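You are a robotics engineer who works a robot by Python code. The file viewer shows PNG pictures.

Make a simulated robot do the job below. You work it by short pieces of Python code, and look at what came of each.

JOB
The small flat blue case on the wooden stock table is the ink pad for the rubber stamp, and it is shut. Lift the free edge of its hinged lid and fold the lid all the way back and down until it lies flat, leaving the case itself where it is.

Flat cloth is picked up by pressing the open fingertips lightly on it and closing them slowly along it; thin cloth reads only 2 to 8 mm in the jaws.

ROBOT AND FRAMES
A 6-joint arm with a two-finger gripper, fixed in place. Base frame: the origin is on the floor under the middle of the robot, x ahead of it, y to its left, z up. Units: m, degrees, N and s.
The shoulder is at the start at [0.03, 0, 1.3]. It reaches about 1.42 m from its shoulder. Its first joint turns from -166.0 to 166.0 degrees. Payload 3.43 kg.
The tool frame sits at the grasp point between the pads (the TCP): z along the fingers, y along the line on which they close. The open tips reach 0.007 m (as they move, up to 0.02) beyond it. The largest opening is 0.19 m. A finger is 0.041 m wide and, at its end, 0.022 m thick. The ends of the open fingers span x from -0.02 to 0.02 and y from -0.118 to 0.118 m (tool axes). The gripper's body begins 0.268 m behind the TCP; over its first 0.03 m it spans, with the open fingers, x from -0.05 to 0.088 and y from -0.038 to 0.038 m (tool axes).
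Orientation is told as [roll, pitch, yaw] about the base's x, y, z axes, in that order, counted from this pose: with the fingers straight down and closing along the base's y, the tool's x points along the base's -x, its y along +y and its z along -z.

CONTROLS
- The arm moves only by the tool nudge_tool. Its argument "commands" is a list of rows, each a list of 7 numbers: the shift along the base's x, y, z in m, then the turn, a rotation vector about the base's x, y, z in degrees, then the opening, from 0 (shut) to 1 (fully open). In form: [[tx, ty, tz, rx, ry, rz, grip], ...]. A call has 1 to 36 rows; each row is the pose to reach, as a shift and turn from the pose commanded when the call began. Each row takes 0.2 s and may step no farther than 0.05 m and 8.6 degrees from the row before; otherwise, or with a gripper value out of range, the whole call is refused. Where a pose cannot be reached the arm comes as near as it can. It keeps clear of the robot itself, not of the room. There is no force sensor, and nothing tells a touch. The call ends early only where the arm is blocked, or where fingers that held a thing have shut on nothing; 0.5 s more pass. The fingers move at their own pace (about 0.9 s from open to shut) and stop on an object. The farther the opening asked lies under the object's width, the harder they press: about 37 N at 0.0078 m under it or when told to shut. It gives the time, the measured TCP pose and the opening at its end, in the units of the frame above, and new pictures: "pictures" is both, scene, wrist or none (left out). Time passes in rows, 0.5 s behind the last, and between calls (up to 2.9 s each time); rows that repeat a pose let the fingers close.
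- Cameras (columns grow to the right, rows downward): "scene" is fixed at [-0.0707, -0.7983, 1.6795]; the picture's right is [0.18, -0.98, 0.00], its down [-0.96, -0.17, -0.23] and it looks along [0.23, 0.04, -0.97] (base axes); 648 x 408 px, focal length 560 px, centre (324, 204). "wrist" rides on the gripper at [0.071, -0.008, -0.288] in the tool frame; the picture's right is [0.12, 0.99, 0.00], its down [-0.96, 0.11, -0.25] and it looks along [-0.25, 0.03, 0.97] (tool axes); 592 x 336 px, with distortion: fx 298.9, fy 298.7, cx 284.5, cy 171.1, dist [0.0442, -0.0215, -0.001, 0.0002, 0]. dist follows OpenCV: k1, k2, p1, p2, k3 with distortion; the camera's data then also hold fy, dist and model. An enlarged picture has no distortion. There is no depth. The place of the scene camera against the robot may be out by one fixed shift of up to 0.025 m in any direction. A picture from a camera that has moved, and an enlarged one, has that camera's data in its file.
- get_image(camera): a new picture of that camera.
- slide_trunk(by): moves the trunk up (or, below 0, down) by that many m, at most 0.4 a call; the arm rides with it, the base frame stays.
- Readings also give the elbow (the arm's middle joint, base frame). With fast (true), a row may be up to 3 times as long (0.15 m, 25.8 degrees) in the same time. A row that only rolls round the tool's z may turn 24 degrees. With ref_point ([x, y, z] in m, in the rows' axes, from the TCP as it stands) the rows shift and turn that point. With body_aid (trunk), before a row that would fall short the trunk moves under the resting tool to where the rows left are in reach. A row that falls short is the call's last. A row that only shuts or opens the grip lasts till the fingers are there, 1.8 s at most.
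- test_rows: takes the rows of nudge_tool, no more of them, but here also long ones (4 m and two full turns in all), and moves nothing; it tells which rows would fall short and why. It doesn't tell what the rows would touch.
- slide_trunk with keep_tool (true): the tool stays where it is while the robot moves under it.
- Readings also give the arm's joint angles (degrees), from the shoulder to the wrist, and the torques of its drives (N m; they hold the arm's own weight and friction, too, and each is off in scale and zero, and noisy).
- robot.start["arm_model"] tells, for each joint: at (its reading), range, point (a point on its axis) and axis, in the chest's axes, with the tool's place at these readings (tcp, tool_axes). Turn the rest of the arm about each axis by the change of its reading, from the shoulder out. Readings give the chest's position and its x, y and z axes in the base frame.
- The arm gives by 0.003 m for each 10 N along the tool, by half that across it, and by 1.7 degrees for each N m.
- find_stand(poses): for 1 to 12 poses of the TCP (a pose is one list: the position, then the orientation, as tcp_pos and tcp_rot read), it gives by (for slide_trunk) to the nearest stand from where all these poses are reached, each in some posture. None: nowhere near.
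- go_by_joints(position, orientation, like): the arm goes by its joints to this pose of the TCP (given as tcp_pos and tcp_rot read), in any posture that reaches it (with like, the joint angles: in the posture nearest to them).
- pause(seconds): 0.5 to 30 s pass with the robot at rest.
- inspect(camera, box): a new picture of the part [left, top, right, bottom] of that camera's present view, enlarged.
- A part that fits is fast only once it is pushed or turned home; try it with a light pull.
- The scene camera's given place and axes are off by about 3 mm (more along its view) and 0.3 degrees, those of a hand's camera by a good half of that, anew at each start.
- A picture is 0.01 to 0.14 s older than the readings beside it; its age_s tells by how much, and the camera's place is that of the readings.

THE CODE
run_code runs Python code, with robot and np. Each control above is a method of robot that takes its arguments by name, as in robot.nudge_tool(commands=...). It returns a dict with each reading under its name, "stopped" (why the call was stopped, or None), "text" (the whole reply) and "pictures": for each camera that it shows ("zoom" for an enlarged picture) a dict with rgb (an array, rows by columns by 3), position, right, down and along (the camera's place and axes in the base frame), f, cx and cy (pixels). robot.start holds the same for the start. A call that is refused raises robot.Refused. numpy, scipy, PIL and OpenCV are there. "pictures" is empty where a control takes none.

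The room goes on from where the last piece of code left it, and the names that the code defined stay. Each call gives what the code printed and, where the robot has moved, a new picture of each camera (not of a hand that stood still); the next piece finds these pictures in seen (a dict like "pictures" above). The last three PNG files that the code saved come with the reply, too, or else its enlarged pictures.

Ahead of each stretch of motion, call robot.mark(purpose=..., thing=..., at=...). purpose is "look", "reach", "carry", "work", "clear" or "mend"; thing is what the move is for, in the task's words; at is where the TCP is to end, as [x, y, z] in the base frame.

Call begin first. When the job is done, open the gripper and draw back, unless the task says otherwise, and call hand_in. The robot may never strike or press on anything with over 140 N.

Request:
begin()

```text
The code runs in /workdir/runs/start0.
time: 0.0
tcp_pos: [0.1104, -0.6951, 1.1684]
tcp_rot: [-0.1, 0.0, 0.0]
gripper_width: 0.1898
joint angles: [83.5, 28.6, 0.0, 94.1, 0.0, 57.3, -83.4]
joint torques: [-1.46, -37.07, 0.32, -14.49, -0.42, 0.29, -0.23]
elbow: [0.0645, -0.3082, 1.7772]
trunk travel left (down, up): [-0.277, 0.163]
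chest position: [0.0006, -0.0002, 1.2988]
chest axes: [[1.0, 0.0, -0.0002], [0.0, 1.0, 0.0001], [0.0002, -0.0001, 1.0]]
at 0 s; pictures: scene, wrist
```

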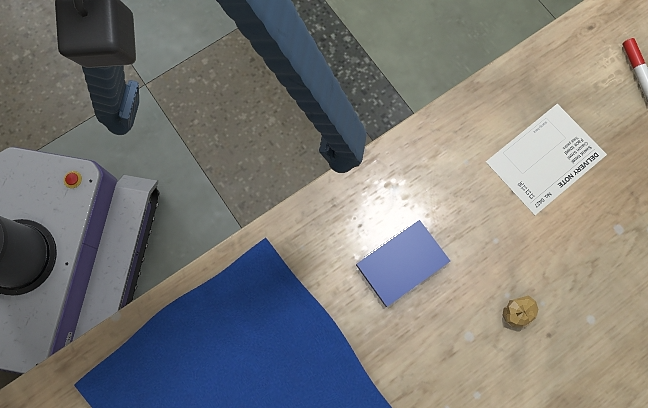

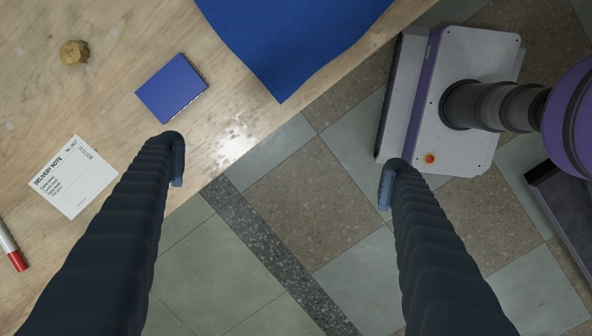

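```python
import numpy as np, cv2
from PIL import Image
print({k:(v if k not in('pictures','text') else None) for k,v in robot.start.items()})
for c,p in robot.start['pictures'].items():
    print(c,{k:v for k,v in p.items() if k!='rgb'})
z1=robot.inspect(camera='scene',box=[340,205,470,320])
z2=robot.inspect(camera='wrist',box=[120,40,225,135])
for n,z in (('a',z1),('b',z2)):
    p=z['pictures']['zoom']; print({k:v for k,v in p.items() if k!='rgb'},p['rgb'].shape)
    Image.fromarray(p['rgb']).save(n+'.png')
```

```text
{'stopped': None, 'text': None, 'time': 0.0, 'tcp_pos': [0.1104, -0.6951, 1.1684], 'tcp_rot': [-0.1, 0.0, 0.0], 'gripper_width': 0.1898, 'joint angles': [83.5, 28.6, 0.0, 94.1, 0.0, 57.3, -83.4], 'joint torques': [-1.46, -37.07, 0.32, -14.49, -0.42, 0.29, -0.23], 'elbow': [0.0645, -0.3082, 1.7772], 'trunk travel left (down, up)': [-0.277, 0.163], 'chest position': [0.0006, -0.0002, 1.2988], 'chest axes': [[1.0, 0.0, -0.0002], [0.0, 1.0, 0.0001], [0.0002, -0.0001, 1.0]], 'pictures': None, 'arm_model': {'at': [83.46, 28.59, 0.0, 94.06, 0.04, 57.26, -83.44], 'range': [[-164.0, 164.0], [-84.0, 118.0], [0.0, 0.0], [2.0, 147.0], [-164.0, 164.0], [-115.0, 115.0], [-172.0, 172.0]], 'point': [[0.0298, 0.0001, -0.1765], [0.0298, 0.0001, 0.0015], [0.0391, -0.0812, 0.1517], [0.0653, -0.3101, 0.4805], [0.0812, -0.4493, 0.4442], [0.1093, -0.6939, 0.2864], [0.1093, -0.694, 0.2164]], 'axis': [[0.0002, -0.0001, -1.0], [0.9935, 0.1138, 0.0002], [0.0, 0.0, 0.0], [0.9935, 0.1138, 0.0002], [0.0959, -0.8366, -0.5394], [0.9935, 0.1135, 0.0007], [0.0009, -0.0015, -1.0]], 'slides': [False, False, False, False, False, False, False], 'tcp': [0.1097, -0.6946, -0.1286], 'tool_axes': [[-1.0, 0.0008, -0.0009], [0.0008, 1.0, -0.0015], [0.0009, -0.0015, -1.0]]}}
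scene {'position': array([-0.0707, -0.7983,  1.6795]), 'right': array([ 0.1771, -0.9842,  0.    ]), 'down': array([-0.9572, -0.1723, -0.2326]), 'along': array([ 0.229 ,  0.0412, -0.9726]), 'f': 560.5, 'cx': 324.0, 'cy': 204.0, 'age_s': 0.057}
wrist {'position': array([ 0.0389, -0.7032,  1.4564]), 'right': array([-1.179e-01,  9.931e-01, -3.000e-04]), 'down': array([0.9621, 0.1142, 0.2474]), 'along': array([ 0.2457,  0.0289, -0.9689]), 'f': 298.9, 'cx': 284.5, 'cy': 171.1, 'fy': 298.7, 'dist': array([ 0.0442, -0.0215, -0.001 ,  0.0002,  0.    ]), 'model': 'radial', 'age_s': 0.044}
{'position': array([-0.0707, -0.7983,  1.6795]), 'right': array([ 0.1771, -0.9842,  0.    ]), 'down': array([-0.9572, -0.1723, -0.2326]), 'along': array([ 0.229 ,  0.0412, -0.9726]), 'f': 1988.5, 'cx': 36.6, 'cy': -3.5, 'age_s': 0.057} (408, 648, 3)
{'position': array([ 0.0389, -0.7032,  1.4564]), 'right': array([-1.179e-01,  9.931e-01, -3.000e-04]), 'down': array([0.9621, 0.1142, 0.2474]), 'along': array([ 0.2457,  0.0289, -0.9689]), 'f': 1061.1, 'cx': 689.1, 'cy': 460.8, 'age_s': 0.044} (335, 592, 3)
at 0 s; pictures: a.png, b.png
```

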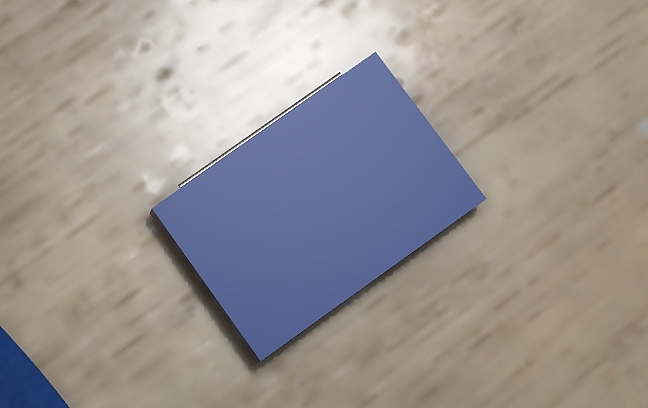

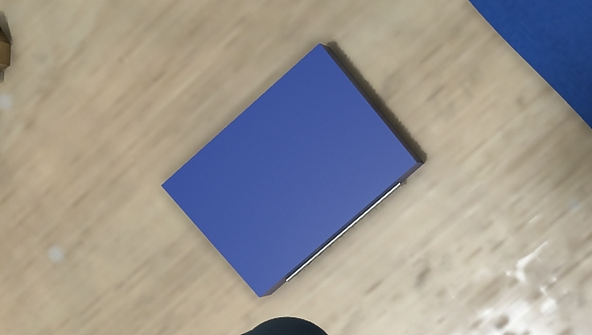

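```python
def ray(p,u,v):
    if 'dist' in p and p.get('dist') is not None:
        K=np.array([[p['f'],0,p['cx']],[0,p['fy'],p['cy']],[0,0,1]])
        x,y=cv2.undistortPoints(np.array([[[u,v]]],float),K,np.array(p['dist']))[0,0]
    else:
        x=(u-p['cx'])/p['f'];y=(v-p['cy'])/p['f']
    d=np.array(p['right'])*x+np.array(p['down'])*y+np.array(p['along'])
    return np.array(p['position']),d/np.linalg.norm(d)
def tri(rays):
    A=np.zeros((3,3));b=np.zeros(3)
    for o,d in rays:
        M=np.eye(3)-np.outer(d,d);A+=M;b+=M@o
    X=np.linalg.solve(A,b)
    return X,[np.linalg.norm(np.cross(X-o,d)) for o,d in rays]
def onz(p,u,v,z):
    o,d=ray(p,u,v);return o+d*(z-o[2])/d[2]
def proj(p,X):
    X=np.atleast_2d(X)-np.array(p['position'])
    c=np.stack([X@np.array(p[k]) for k in('right','down','along')],1)
    if 'dist' in p:
        K=np.array([[p['f'],0,p['cx']],[0,p['fy'],p['cy']],[0,0,1]])
        return cv2.projectPoints(c,np.zeros(3),np.zeros(3),K,np.array(p['dist']))[0][:,0]
    return np.stack([p['cx']+p['f']*c[:,0]/c[:,2],p['cy']+p['f']*c[:,1]/c[:,2]],1)
pa=z1['pictures']['zoom'];pb=z2['pictures']['zoom']
for a,b in [((153,208),(417,162)),((376,52),(259,297)),((487,199),(162,185)),((261,360),(321,43)),((179,186),(400,183)),((340,73),(286,281))]:
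    print(tri([ray(pa,*a),ray(pb,*b)]))
z3=robot.inspect(camera='scene',box=[350,215,458,283])['pictures']['zoom']
z4=robot.inspect(camera='scene',box=[350,248,458,316])['pictures']['zoom']
z5=robot.inspect(camera='wrist',box=[130,75,229,131])['pictures']['zoom']
for n,p in (('a',z3),('b',z4),('c',z5)):
    Image.fromarray(p['rgb']).resize((p['rgb'].shape[1]*2,p['rgb'].shape[0]*2),Image.LANCZOS).save(n+'.png')
```

```text
(array([ 0.036172  , -0.82721701,  0.94317686]), [np.float64(0.006184081914510861), np.float64(0.006184081914510896)])
(array([ 0.10740825, -0.89824136,  0.94906949]), [np.float64(0.004801689442563086), np.float64(0.004801689442563021)])
(array([ 0.06164533, -0.94874175,  0.937937  ]), [np.float64(0.004919010199464419), np.float64(0.004919010199464321)])
(array([-0.01125838, -0.87616873,  0.93423401]), [np.float64(0.006123147084683203), np.float64(0.006123147084683327)])
(array([ 0.04651059, -0.83537745,  0.94063247]), [np.float64(0.006216200663221987), np.float64(0.006216200663221967)])
(array([ 0.09840238, -0.88684069,  0.94512214]), [np.float64(0.005335462758361353), np.float64(0.00533546275836126)])
at 0 s; pictures: a.png, b.png, c.png
```

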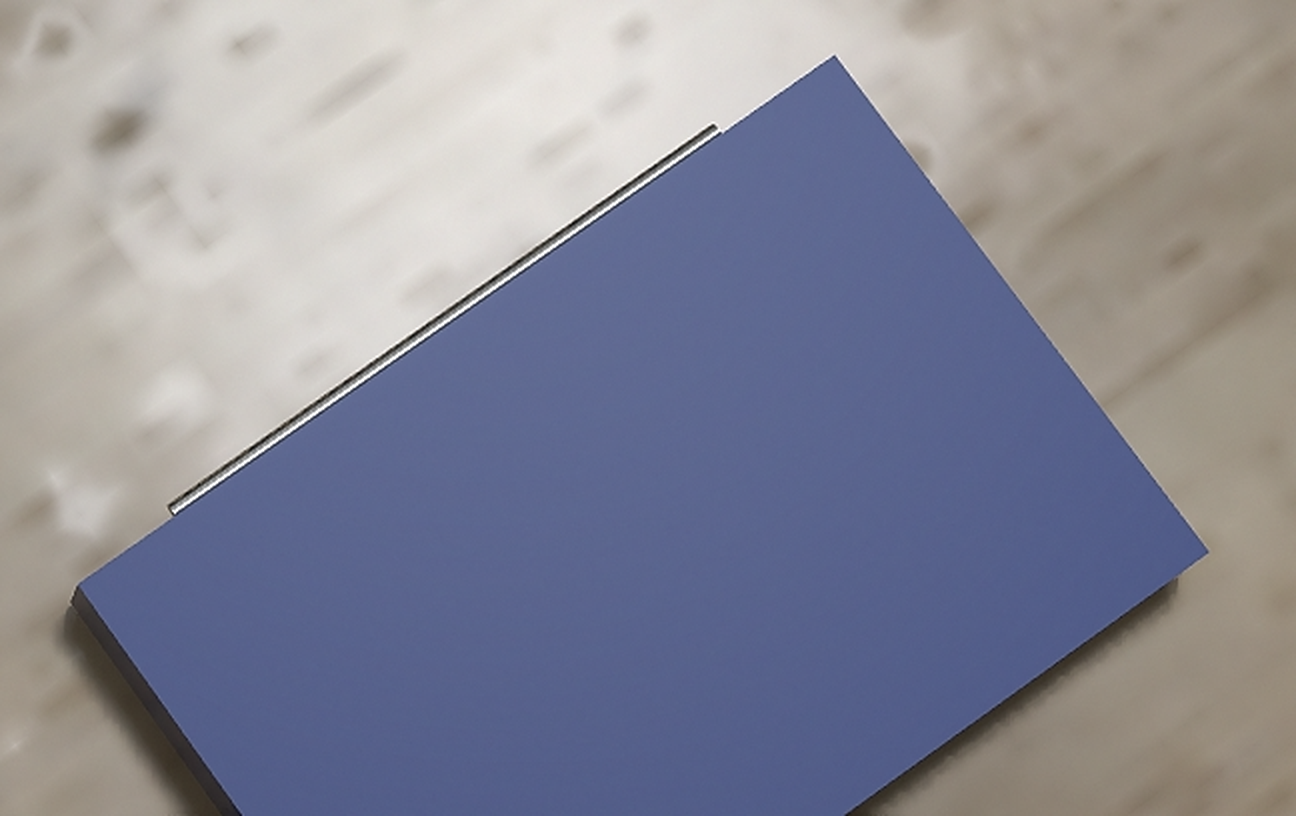

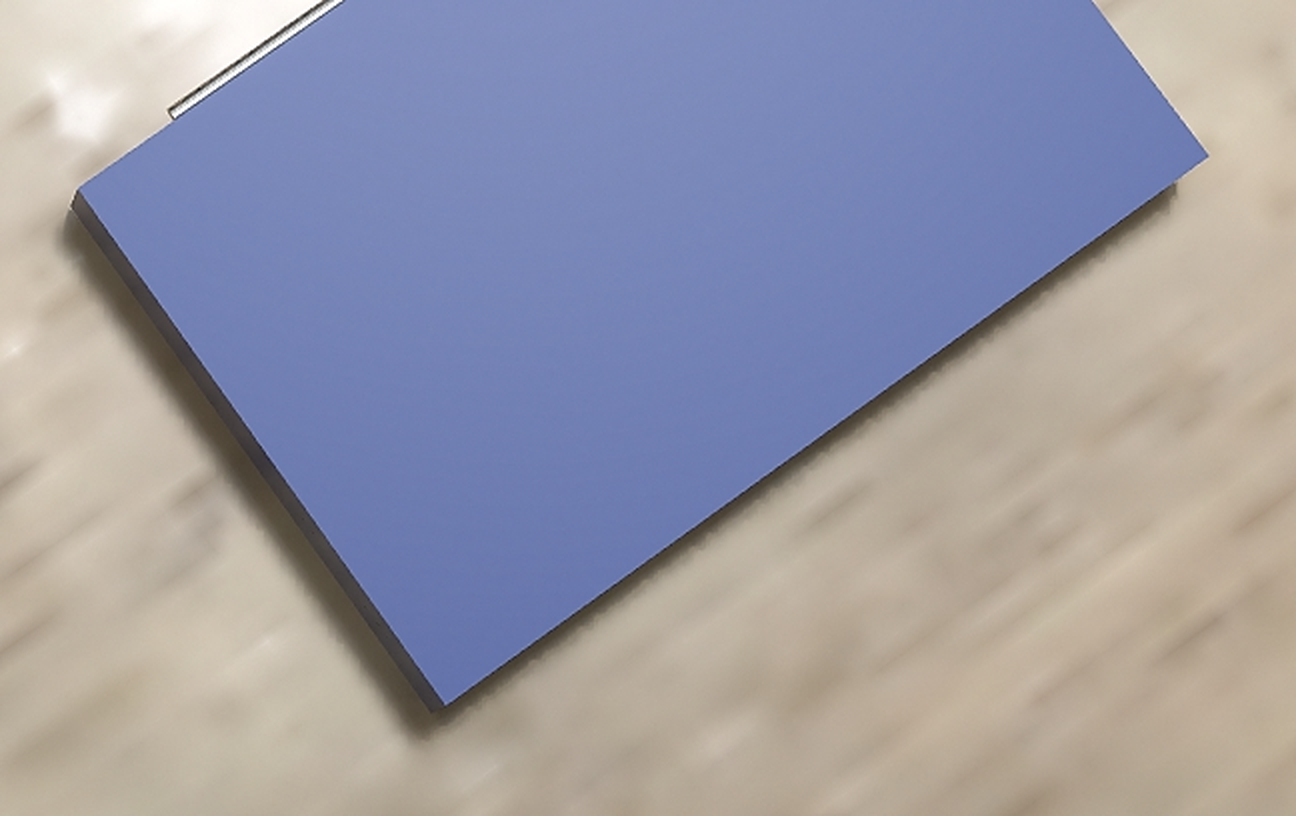

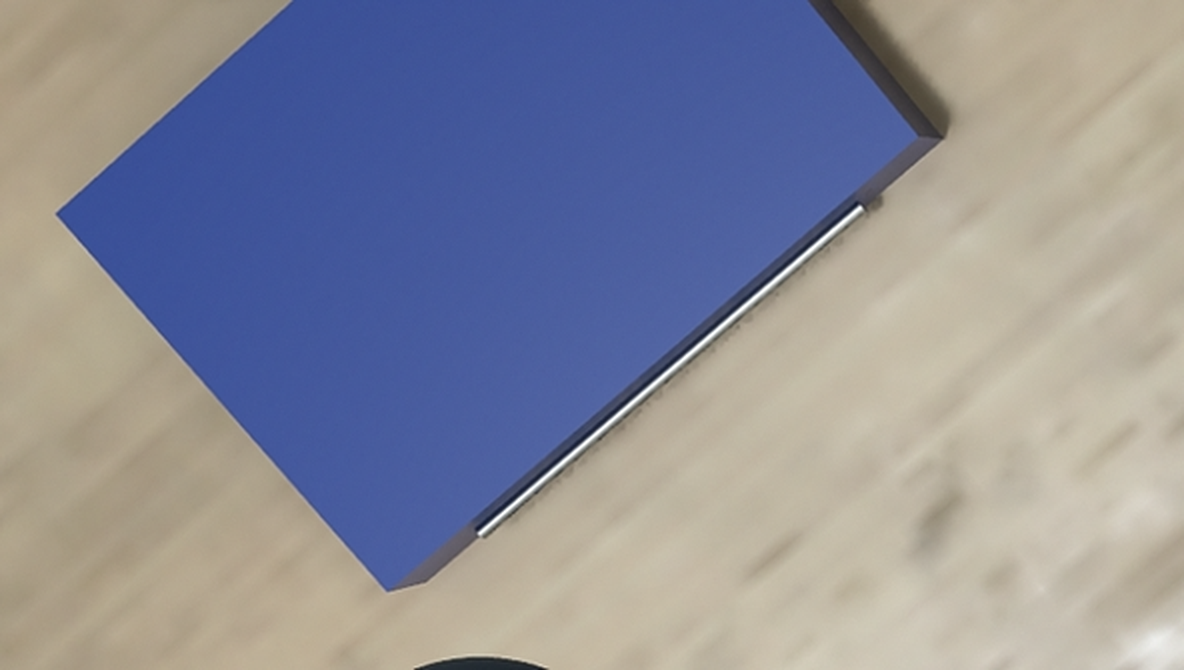

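```python
def zoom(cam,box,name=None,s=2,gamma=1.0):
    p=robot.inspect(camera=cam,box=box)['pictures']['zoom']
    if name:
        im=(255*(p['rgb']/255.)**gamma).astype(np.uint8)
        Image.fromarray(im).resize((int(p['rgb'].shape[1]*s),int(p['rgb'].shape[0]*s)),Image.LANCZOS).save(name+'.png')
    return p
f1=zoom('scene',[290,115,398,183],'a',gamma=.6)
f2=zoom('scene',[65,72,173,140],'b',gamma=.6)
f3=zoom('wrist',[110,125,230,193],None)
f4=zoom('wrist',[335,150,455,218],None)
im=np.vstack([f3['rgb'],f4['rgb']]);im=(255*(im/255.)**.6).astype(np.uint8)
Image.fromarray(im).resize((im.shape[1]*2,im.shape[0]*2),Image.LANCZOS).save('c.png')
```

```text
at 0 s; pictures: a.png, b.png, c.png
```

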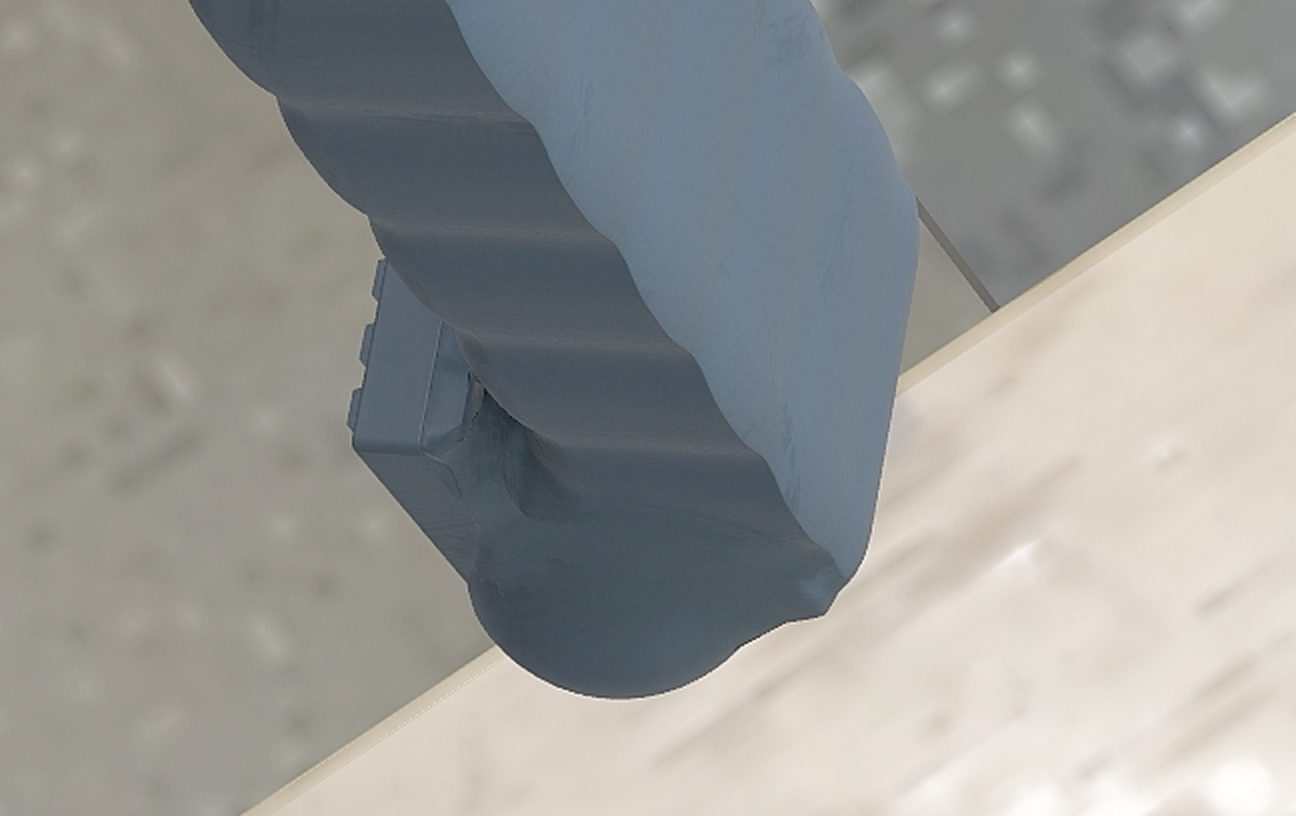

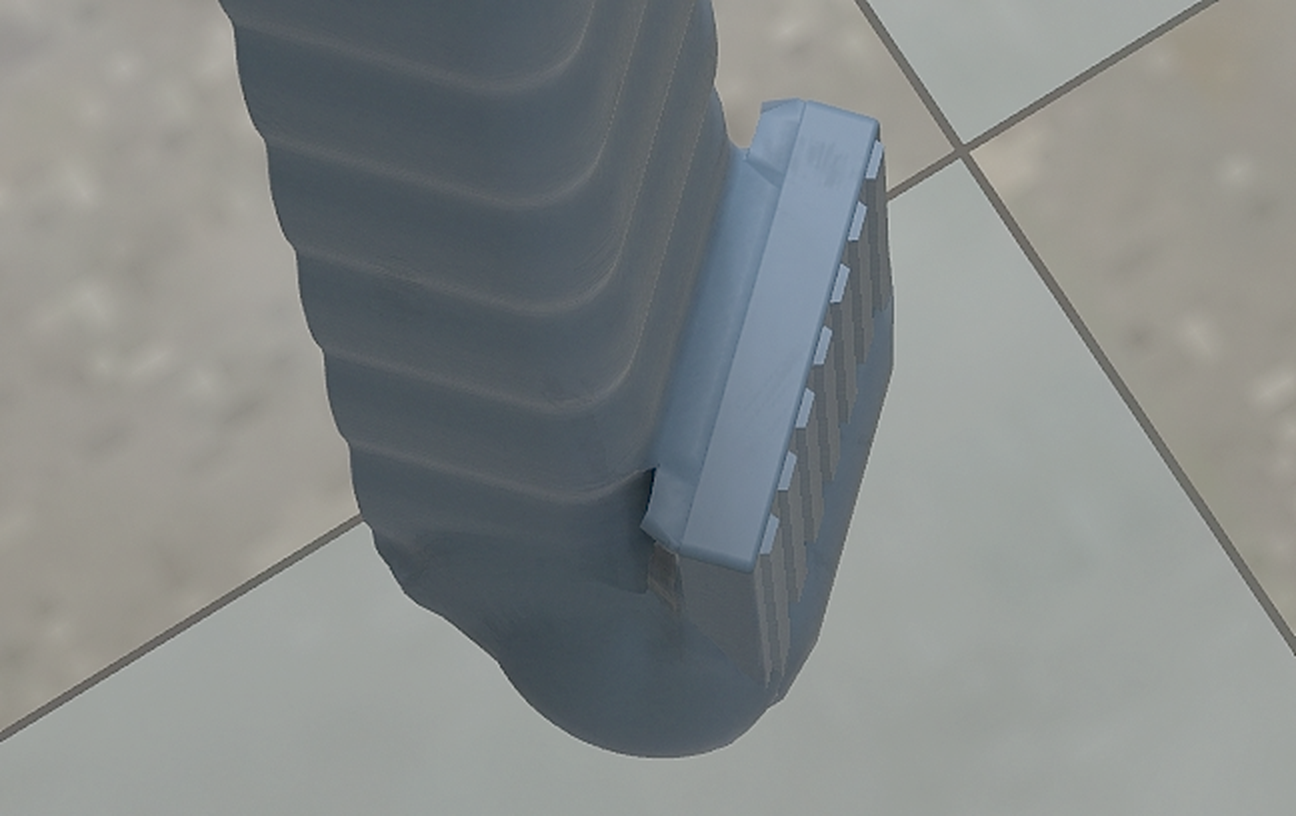

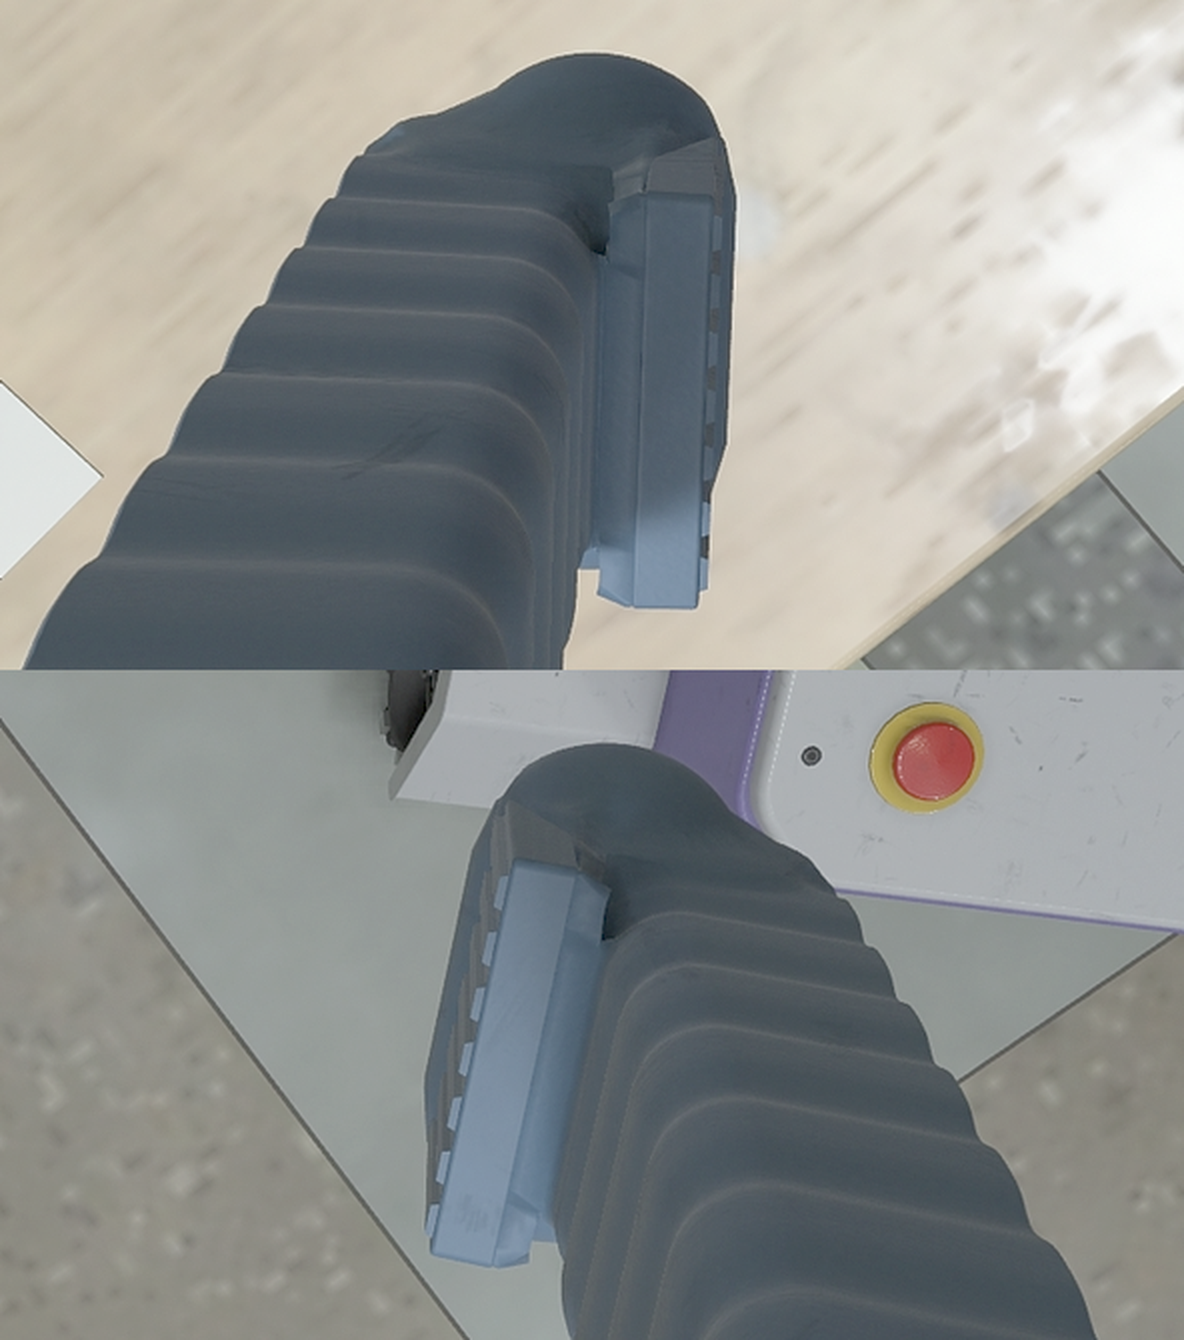

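```python
from scipy.optimize import least_squares
from scipy.spatial.transform import Rotation as Rot
def lidcorners(p,guess):
    # subpixel edges of a quadrilateral
    im=p['rgb'].astype(float); g=im[...,2]-im[...,0]
    from scipy.ndimage import map_coordinates
    L=[]
    guess=np.array(guess,float)
    for i in range(4):
        a,b=guess[i],guess[(i+1)%4]; t=(b-a)/np.linalg.norm(b-a); n=np.array([-t[1],t[0]])
        if n@(guess.mean(0)-a)>0:n=-n
        P=[]
        for s in np.linspace(.08,.92,60):
            q=a+(b-a)*s; ks=np.arange(-3,3.01,.25)
            v=map_coordinates(g,[q[1]+ks*n[1],q[0]+ks*n[0]],order=1)
            d=np.clip(-np.diff(v),0,None)**2; k=((ks[:-1]+.125)*d).sum()/d.sum()
            P.append(q+k*n)
        P=np.array(P);c=P.mean(0);nn=np.linalg.svd(P-c)[2][1];L.append((nn,nn@c))
    return np.array([np.linalg.solve([L[i-1][0],L[i][0]],[L[i-1][1],L[i][1]]) for i in range(4)])
ca=lidcorners(pa,[(153,208),(376,52),(487,199),(261,360)]);cb=lidcorners(pb,[(417,162),(259,297),(162,185),(321,43)])
print(ca,cb)
M=[(pa,ca[i],pb,cb[i]) for i in range(4)]
h=lambda u,v:(u/2,v/2)
M+=[(f2,h(752,570),f4,h(513,190)),(f2,h(879,122),f4,h(432,585)),(f2,h(682,553),f4,h(577,200)),(f2,h(805,100),f4,h(495,596)),(f1,h(354,446),f3,h(713,197)),(f1,h(421,449),f3,h(646,193))]
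def pts(x):
    out=[];res=[]
    for p,a,q,b in M:
        o,d=ray(p,*a);o=o+x[:3];d=Rot.from_rotvec(x[3:6]).apply(d);o2,d2=ray(q,*b)
        X,_=tri([(o,d),(o2,d2)]);n=np.cross(d,d2);n/=np.linalg.norm(n)
        out.append(X);res.append(n@(o-o2))
    return np.array(out),np.array(res)
def fun(x):
    X,r=pts(x)
    return np.r_[r/.0003,(X[:4,2]-X[:4,2].mean())/.001,(np.linalg.norm(X[4]-X[8])-.1915)/.001,(X[4,2]-X[8,2])/.001,(X[4,0]-X[8,0])/.001,x[3:6]/.005]
s=least_squares(fun,np.zeros(6));print(s.x,s.fun.round(1));X,_=pts(s.x);print(X.round(4))
print([np.linalg.norm(X[i]-X[(i+1)%4]) for i in range(4)])
```

```text
[[151.10819282 207.64933329]
 [375.02757839  51.10067004]
 [486.11206367 198.48824076]
 [260.19200276 360.87984169]] [[417.00938461 162.49519545]
 [259.12359675 297.48316747]
 [160.50080749 184.94132678]
 [319.21803303  42.55917194]]
[-0.00817578 -0.02811402  0.01753574  0.00096431 -0.00422494 -0.00320264] [ 0.   0.3 -0.1 -0.1  0.7  0.3 -0.4 -0.4 -0.2 -0.3 -0.2 -0.1 -0.   0.3
 -0.   0.   0.6  0.2 -0.8 -0.6]
[[ 0.0421 -0.8548  0.8458]
 [ 0.127  -0.9403  0.846 ]
 [ 0.071  -0.996   0.8461]
 [-0.014  -0.9105  0.8464]
 [ 0.0955 -0.5997  1.1816]
 [ 0.1376 -0.5982  1.1778]
 [ 0.0957 -0.5938  1.1823]
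 [ 0.1364 -0.5937  1.1827]
 [ 0.095  -0.7912  1.1816]
 [ 0.0949 -0.7967  1.1838]]
[np.float64(0.12045346650146443), np.float64(0.07897441843490599), np.float64(0.12052841789751617), np.float64(0.07899296032963497)]
at 0 s; pictures: none, as the robot has not moved
```

```python
R0=np.array([[-1,0,0],[0,1,0],[0,0,-1.]])
def Rof(rpy): return Rot.from_euler('xyz',rpy,degrees=True).as_matrix()@R0
def rpyof(R): return Rot.from_matrix(R@R0.T).as_euler('xyz',degrees=True)
cmd={'p':np.array(robot.start['tcp_pos']),'R':Rof(robot.start['tcp_rot']),'w':0.19}
def rows_of(poses):
    return [list(map(float,np.r_[p-cmd['p'],Rot.from_matrix(R@cmd['R'].T).as_rotvec(degrees=True),np.clip(w/0.19,0,1)])) for p,R,w in poses]
def go(poses,pictures=None):
    kw={'pictures':pictures} if pictures else {}
    r=robot.nudge_tool(commands=rows_of(poses),**kw)
    cmd['p'],cmd['R'],cmd['w']=poses[-1]
    print(r['text']);print('cmd',cmd['p'].round(4),rpyof(cmd['R']).round(2),cmd['w'])
    return r
def line(p,R,w,n,start=None):
    p0,Ra,w0=start or (cmd['p'],cmd['R'],cmd['w'])
    rv=Rot.from_matrix(R@Ra.T).as_rotvec();out=[]
    for i in range(1,n+1):
        t=i/n;s=t*t*(3-2*t)
        out.append((p0+(np.array(p)-p0)*s,Rot.from_rotvec(rv*s).as_matrix()@Ra,w0+(w-w0)*s))
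    return out
P=line([0.035,-0.94,0.955],Rof([0,0,45]),0.14,12)
t=robot.test_rows(commands=rows_of(P));print(t['text'])
```

```text
every row is in reach
at 0 s; pictures: scene, wrist
```

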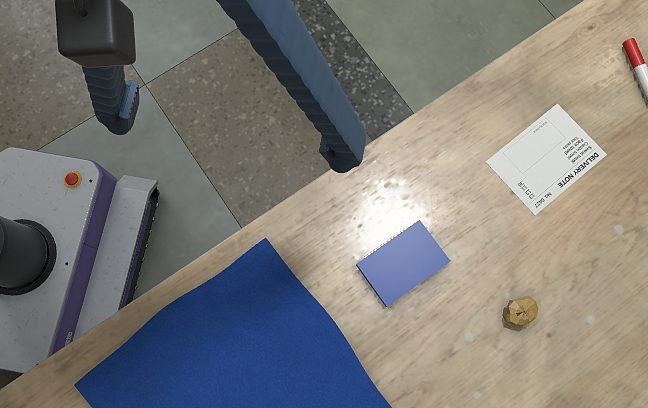

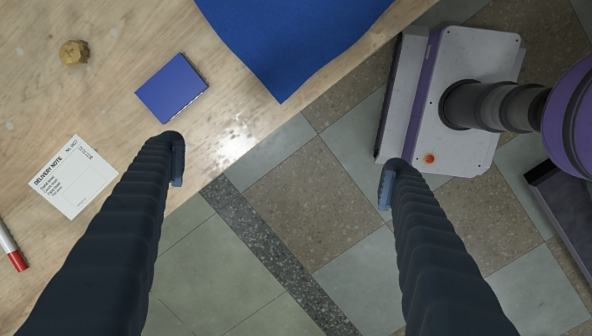

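```python
ax=np.array([-1,1,0])/2**.5; back=np.array([1,1,0])/2**.5
H=np.array([0.085,-0.897,0.84]);g=np.array([0.035,-0.945,0.86]);Rg=Rof([0,0,45])
T=[P[-1],(g,Rg,.14)]
for th in range(10,111,10):
    Q=Rot.from_rotvec(ax*np.radians(th)).as_matrix();T.append((H+Q@(g-H),Q@Rg,.12))
print(T[-1][0]);print(robot.test_rows(commands=rows_of(T))['text'])
w0_note=zoom('wrist',[15,125,135,228],'a',1.5)
s0_note=zoom('scene',[478,98,615,220],'b',1.5)
w0_case=zoom('wrist',[130,45,229,101],'c',2,.7)
w0_full=robot.get_image(camera='wrist')['pictures']['wrist']
w0_tab=zoom('wrist',[80,20,280,160])
s0_tab=zoom('scene',[300,170,520,350])
```

```text
[ 0.11404825 -0.86595175  0.89827697]
every row is in reach
at 0 s; pictures: scene, wrist, a.png, b.png, c.png
```

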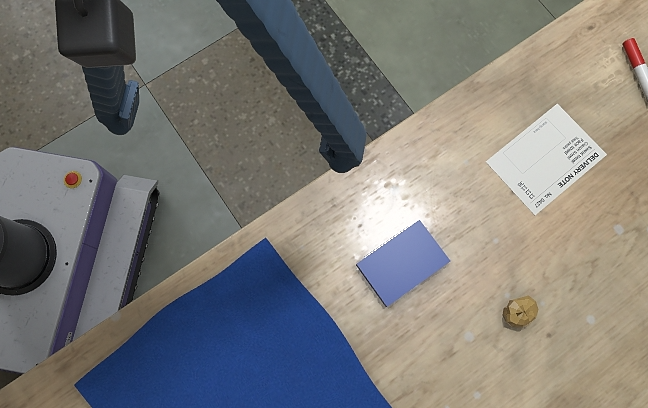

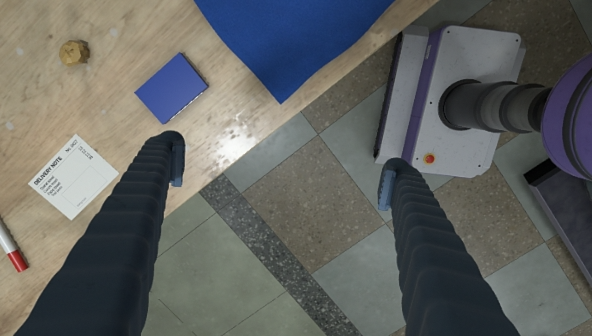

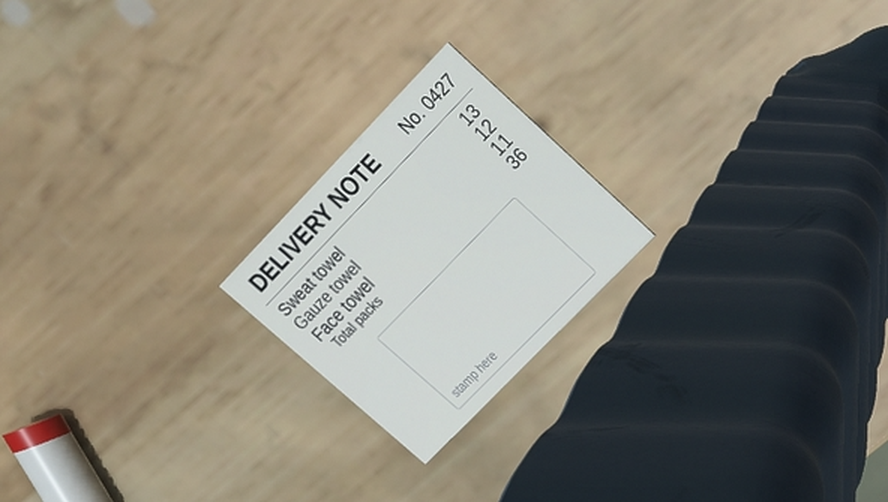

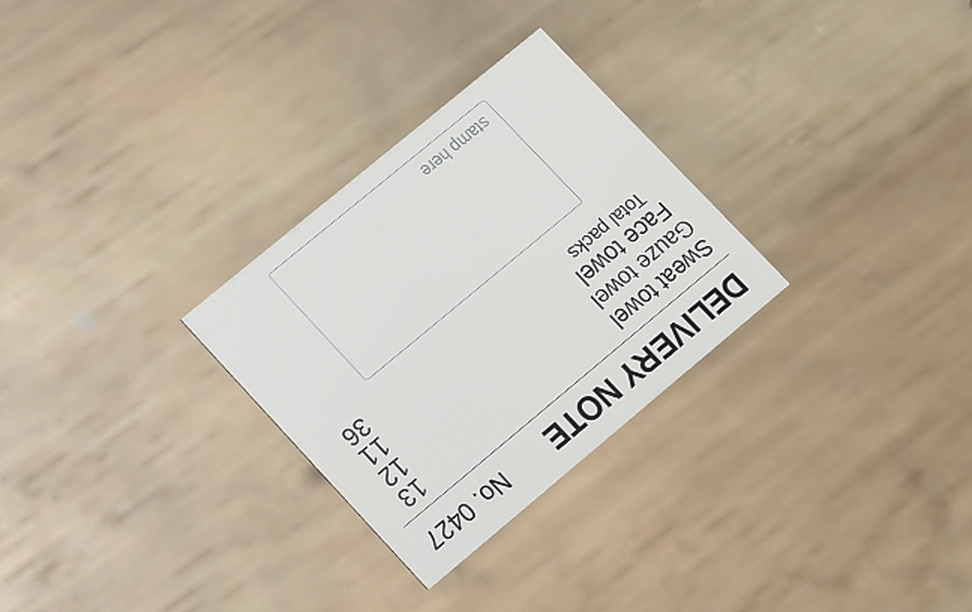

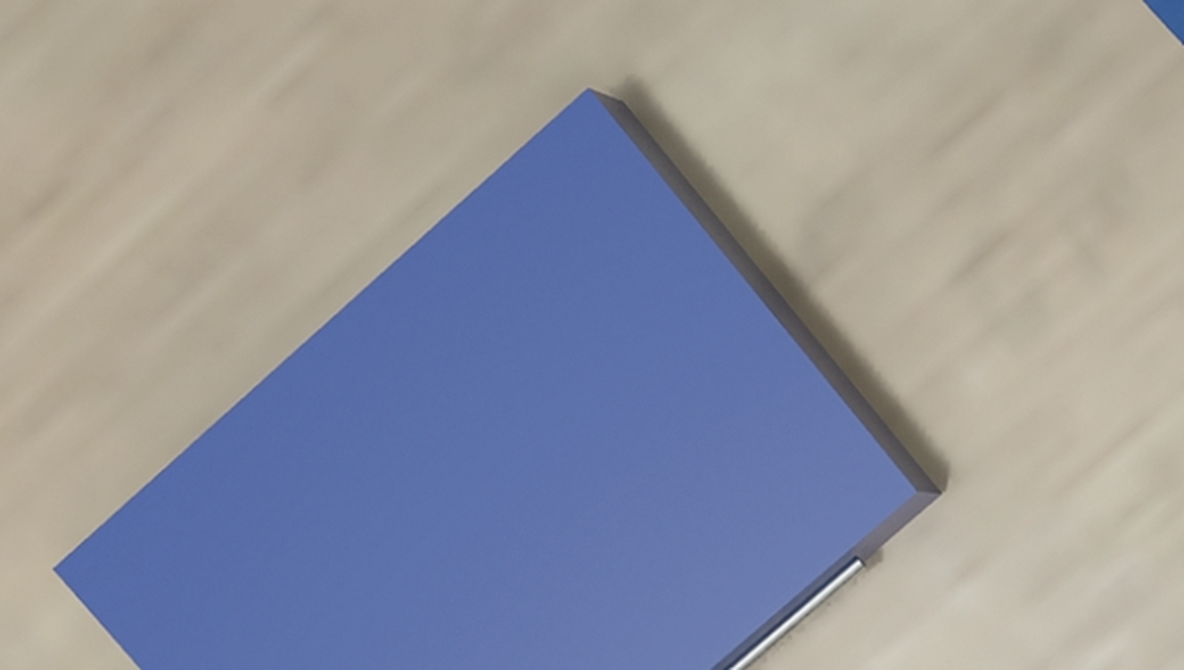

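```python
robot.mark(purpose='reach',thing='free edge of the ink pad lid',at=[0.035,-0.94,0.955])
r=go(P,'both')
```

```text
time: 3.5
tcp_pos: [0.0345, -0.9409, 0.9571]
tcp_rot: [0.0, 0.1, 44.7]
gripper_width: 0.1408
joint angles: [89.7, 63.7, 0.0, 51.1, -0.1, 65.2, -134.4]
joint torques: [-1.18, -57.14, -1.9, -14.1, -0.27, 0.26, -0.35]
elbow: [0.0311, -0.5294, 1.5111]
joints allow a turn about the tool's z of: [300.0, -30.0]
trunk travel left (down, up): [-0.277, 0.163]
chest position: [0.0005, -0.0001, 1.2988]
chest axes: [[1.0, 0.0, -0.0001], [0.0, 1.0, 0.0001], [0.0001, -0.0001, 1.0]]
cmd [ 0.035 -0.94   0.955] [ 0.  0. 45.] 0.14
at 4 s; pictures: scene, wrist
```

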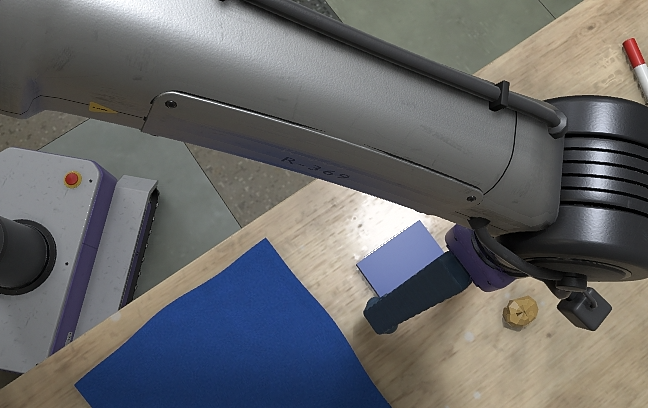

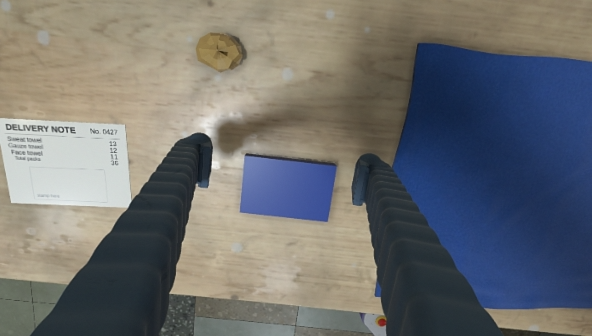

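```python
r1=r
w1_case=zoom('wrist',[220,145,360,228],'a',2,.7)
w1_front=zoom('wrist',[240,135,342,191],'b',2,.5)
w1_note=zoom('wrist',[0,110,170,215])
s1_f=zoom('scene',[335,275,443,343],'c',2,.6)
w1_fl=zoom('wrist',[140,128,260,196]);w1_fr=zoom('wrist',[310,145,430,213])
w1_full=robot.get_image(camera='wrist')['pictures']['wrist']
w1_tab=zoom('wrist',[170,120,430,280])
print({k:v for k,v in w1_case.items() if k!='rgb'})
```

```text
{'position': array([-0.0075, -0.9961,  1.2437]), 'right': array([-0.7837,  0.6211,  0.0021]), 'down': array([0.6023, 0.7591, 0.2468]), 'along': array([ 0.1517,  0.1947, -0.9691]), 'f': 1205.1, 'cx': 273.9, 'cy': 105.3, 'age_s': 0.035}
at 4 s; pictures: a.png, b.png, c.png
```

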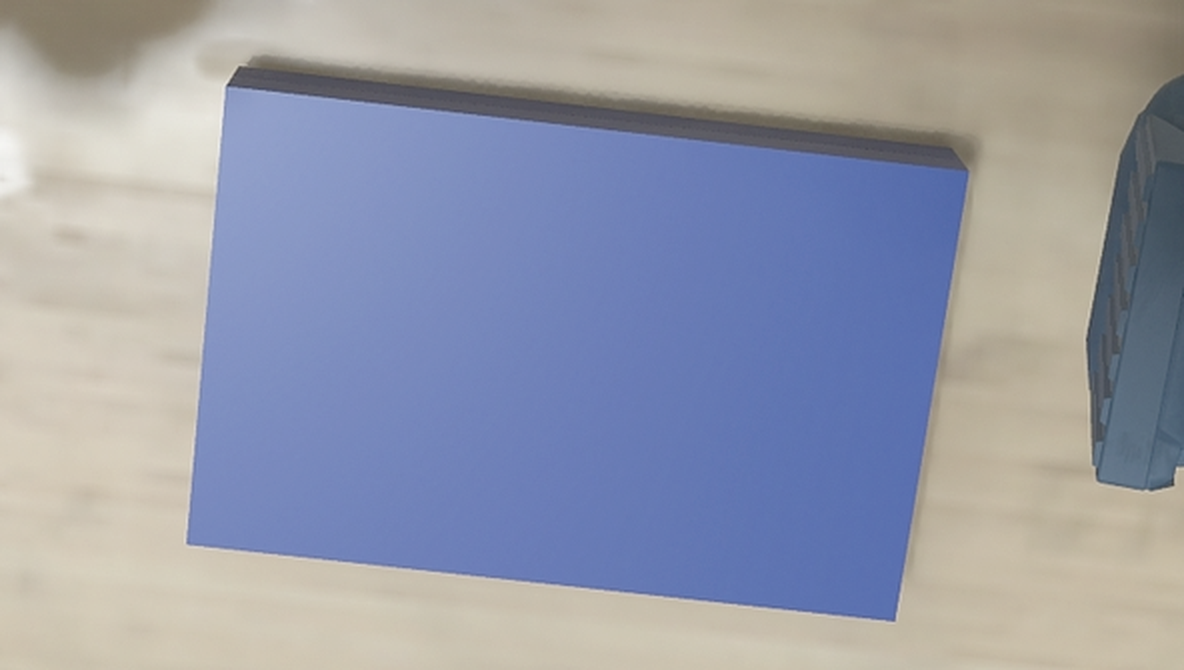

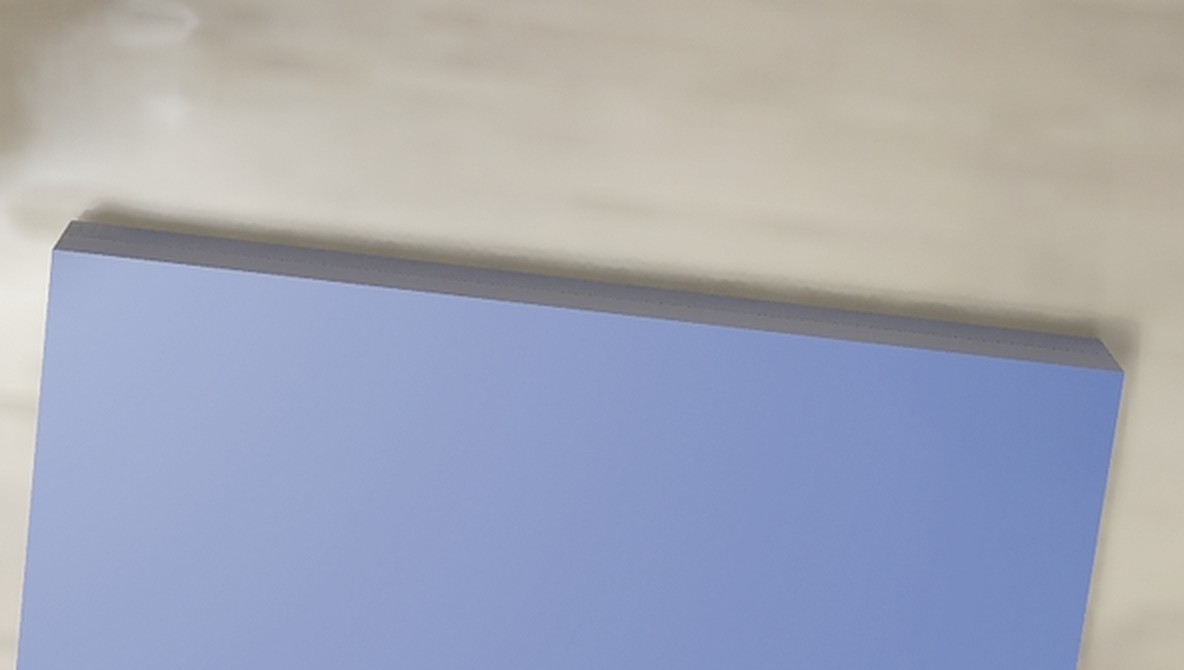

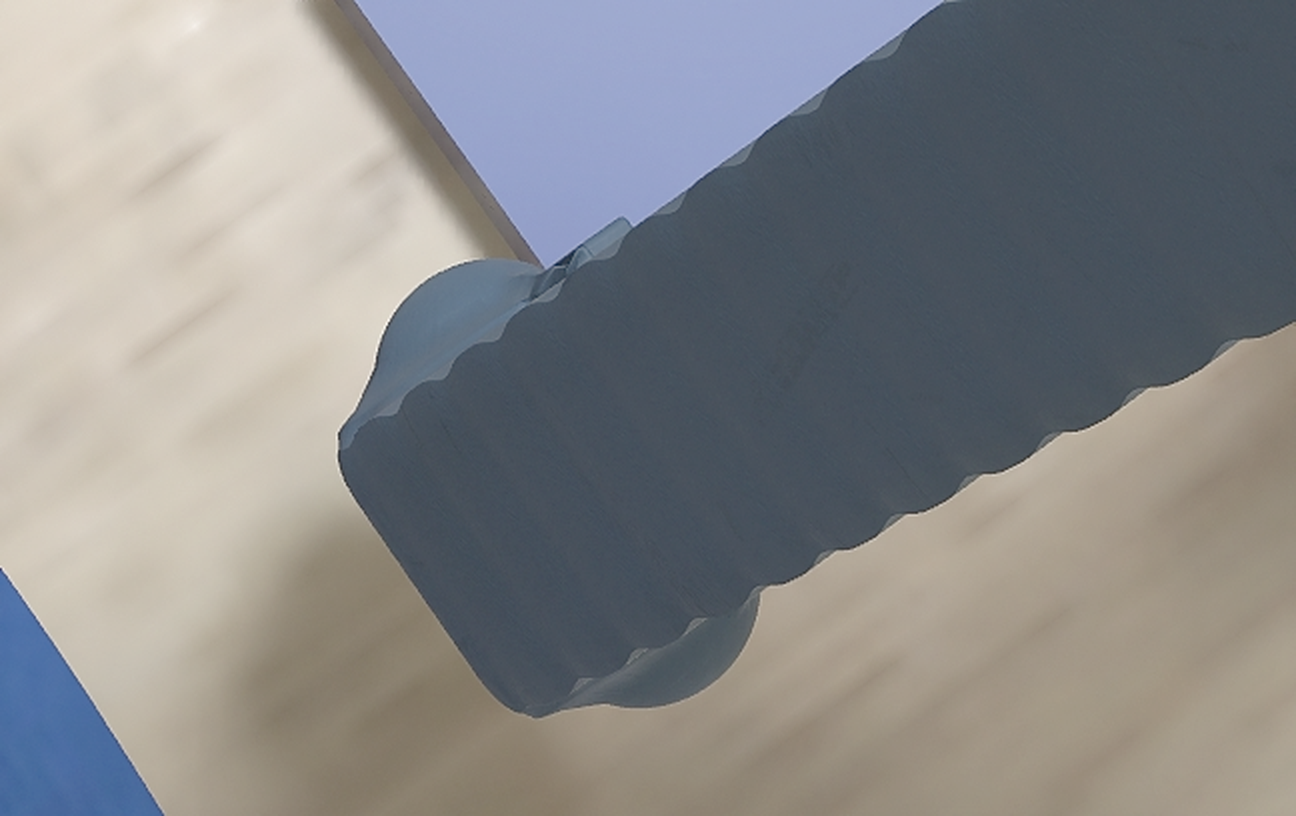

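```python
cc=lidcorners(w1_case,[h(895,621),h(187,544),h(227,86),h(968,170)]);print(cc)
for i in range(4): print(tri([ray(pb,*cb[i]),ray(w1_case,*cc[i])]))
# table texture: ortho-rectify and find the plane height
def ortho(p,z,c,half=0.13,res=0.0005):
    k=np.arange(-half,half,res);A,B=np.meshgrid(k,k)
    X=c[None,:]+A.reshape(-1,1)*ax+B.reshape(-1,1)*back;X[:,2]=z
    uv=proj(p,X).reshape(len(k),len(k),2).astype(np.float32)
    return cv2.remap(p['rgb'],uv[...,0],uv[...,1],cv2.INTER_LINEAR)
c0=np.array([0.056,-0.92,0])
ims=[ortho(p,0.845,c0) for p in (w0_tab,w1_tab)]
Image.fromarray(np.hstack(ims)).save('a.png')
im=np.vstack([w1_fl['rgb'],w1_fr['rgb']]);im=(255*(im/255.)**.5).astype(np.uint8)
Image.fromarray(im).resize((im.shape[1]*2,im.shape[0]*2),Image.LANCZOS).save('b.png')
Image.fromarray(w1_note['rgb']).resize((1184,670),Image.LANCZOS).save('c.png')
```

```text
[[447.11970187 310.31904794]
 [ 92.68664656 271.86834776]
 [112.38460174  42.52588659]
 [484.24134041  85.19746338]]
(array([ 0.04349183, -0.84204805,  0.89878713]), [np.float64(0.0016994936906316567), np.float64(0.0016994936906316403)])
(array([ 0.12061151, -0.91992733,  0.90014794]), [np.float64(0.00147552620556535), np.float64(0.0014755262055652562)])
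(array([ 0.06966542, -0.97050479,  0.90043801]), [np.float64(0.0016263990184255093), np.float64(0.0016263990184256106)])
(array([-0.00759668, -0.89286698,  0.89886514]), [np.float64(0.0018410231854363685), np.float64(0.0018410231854363655)])
at 4 s; pictures: a.png, b.png, c.png
```

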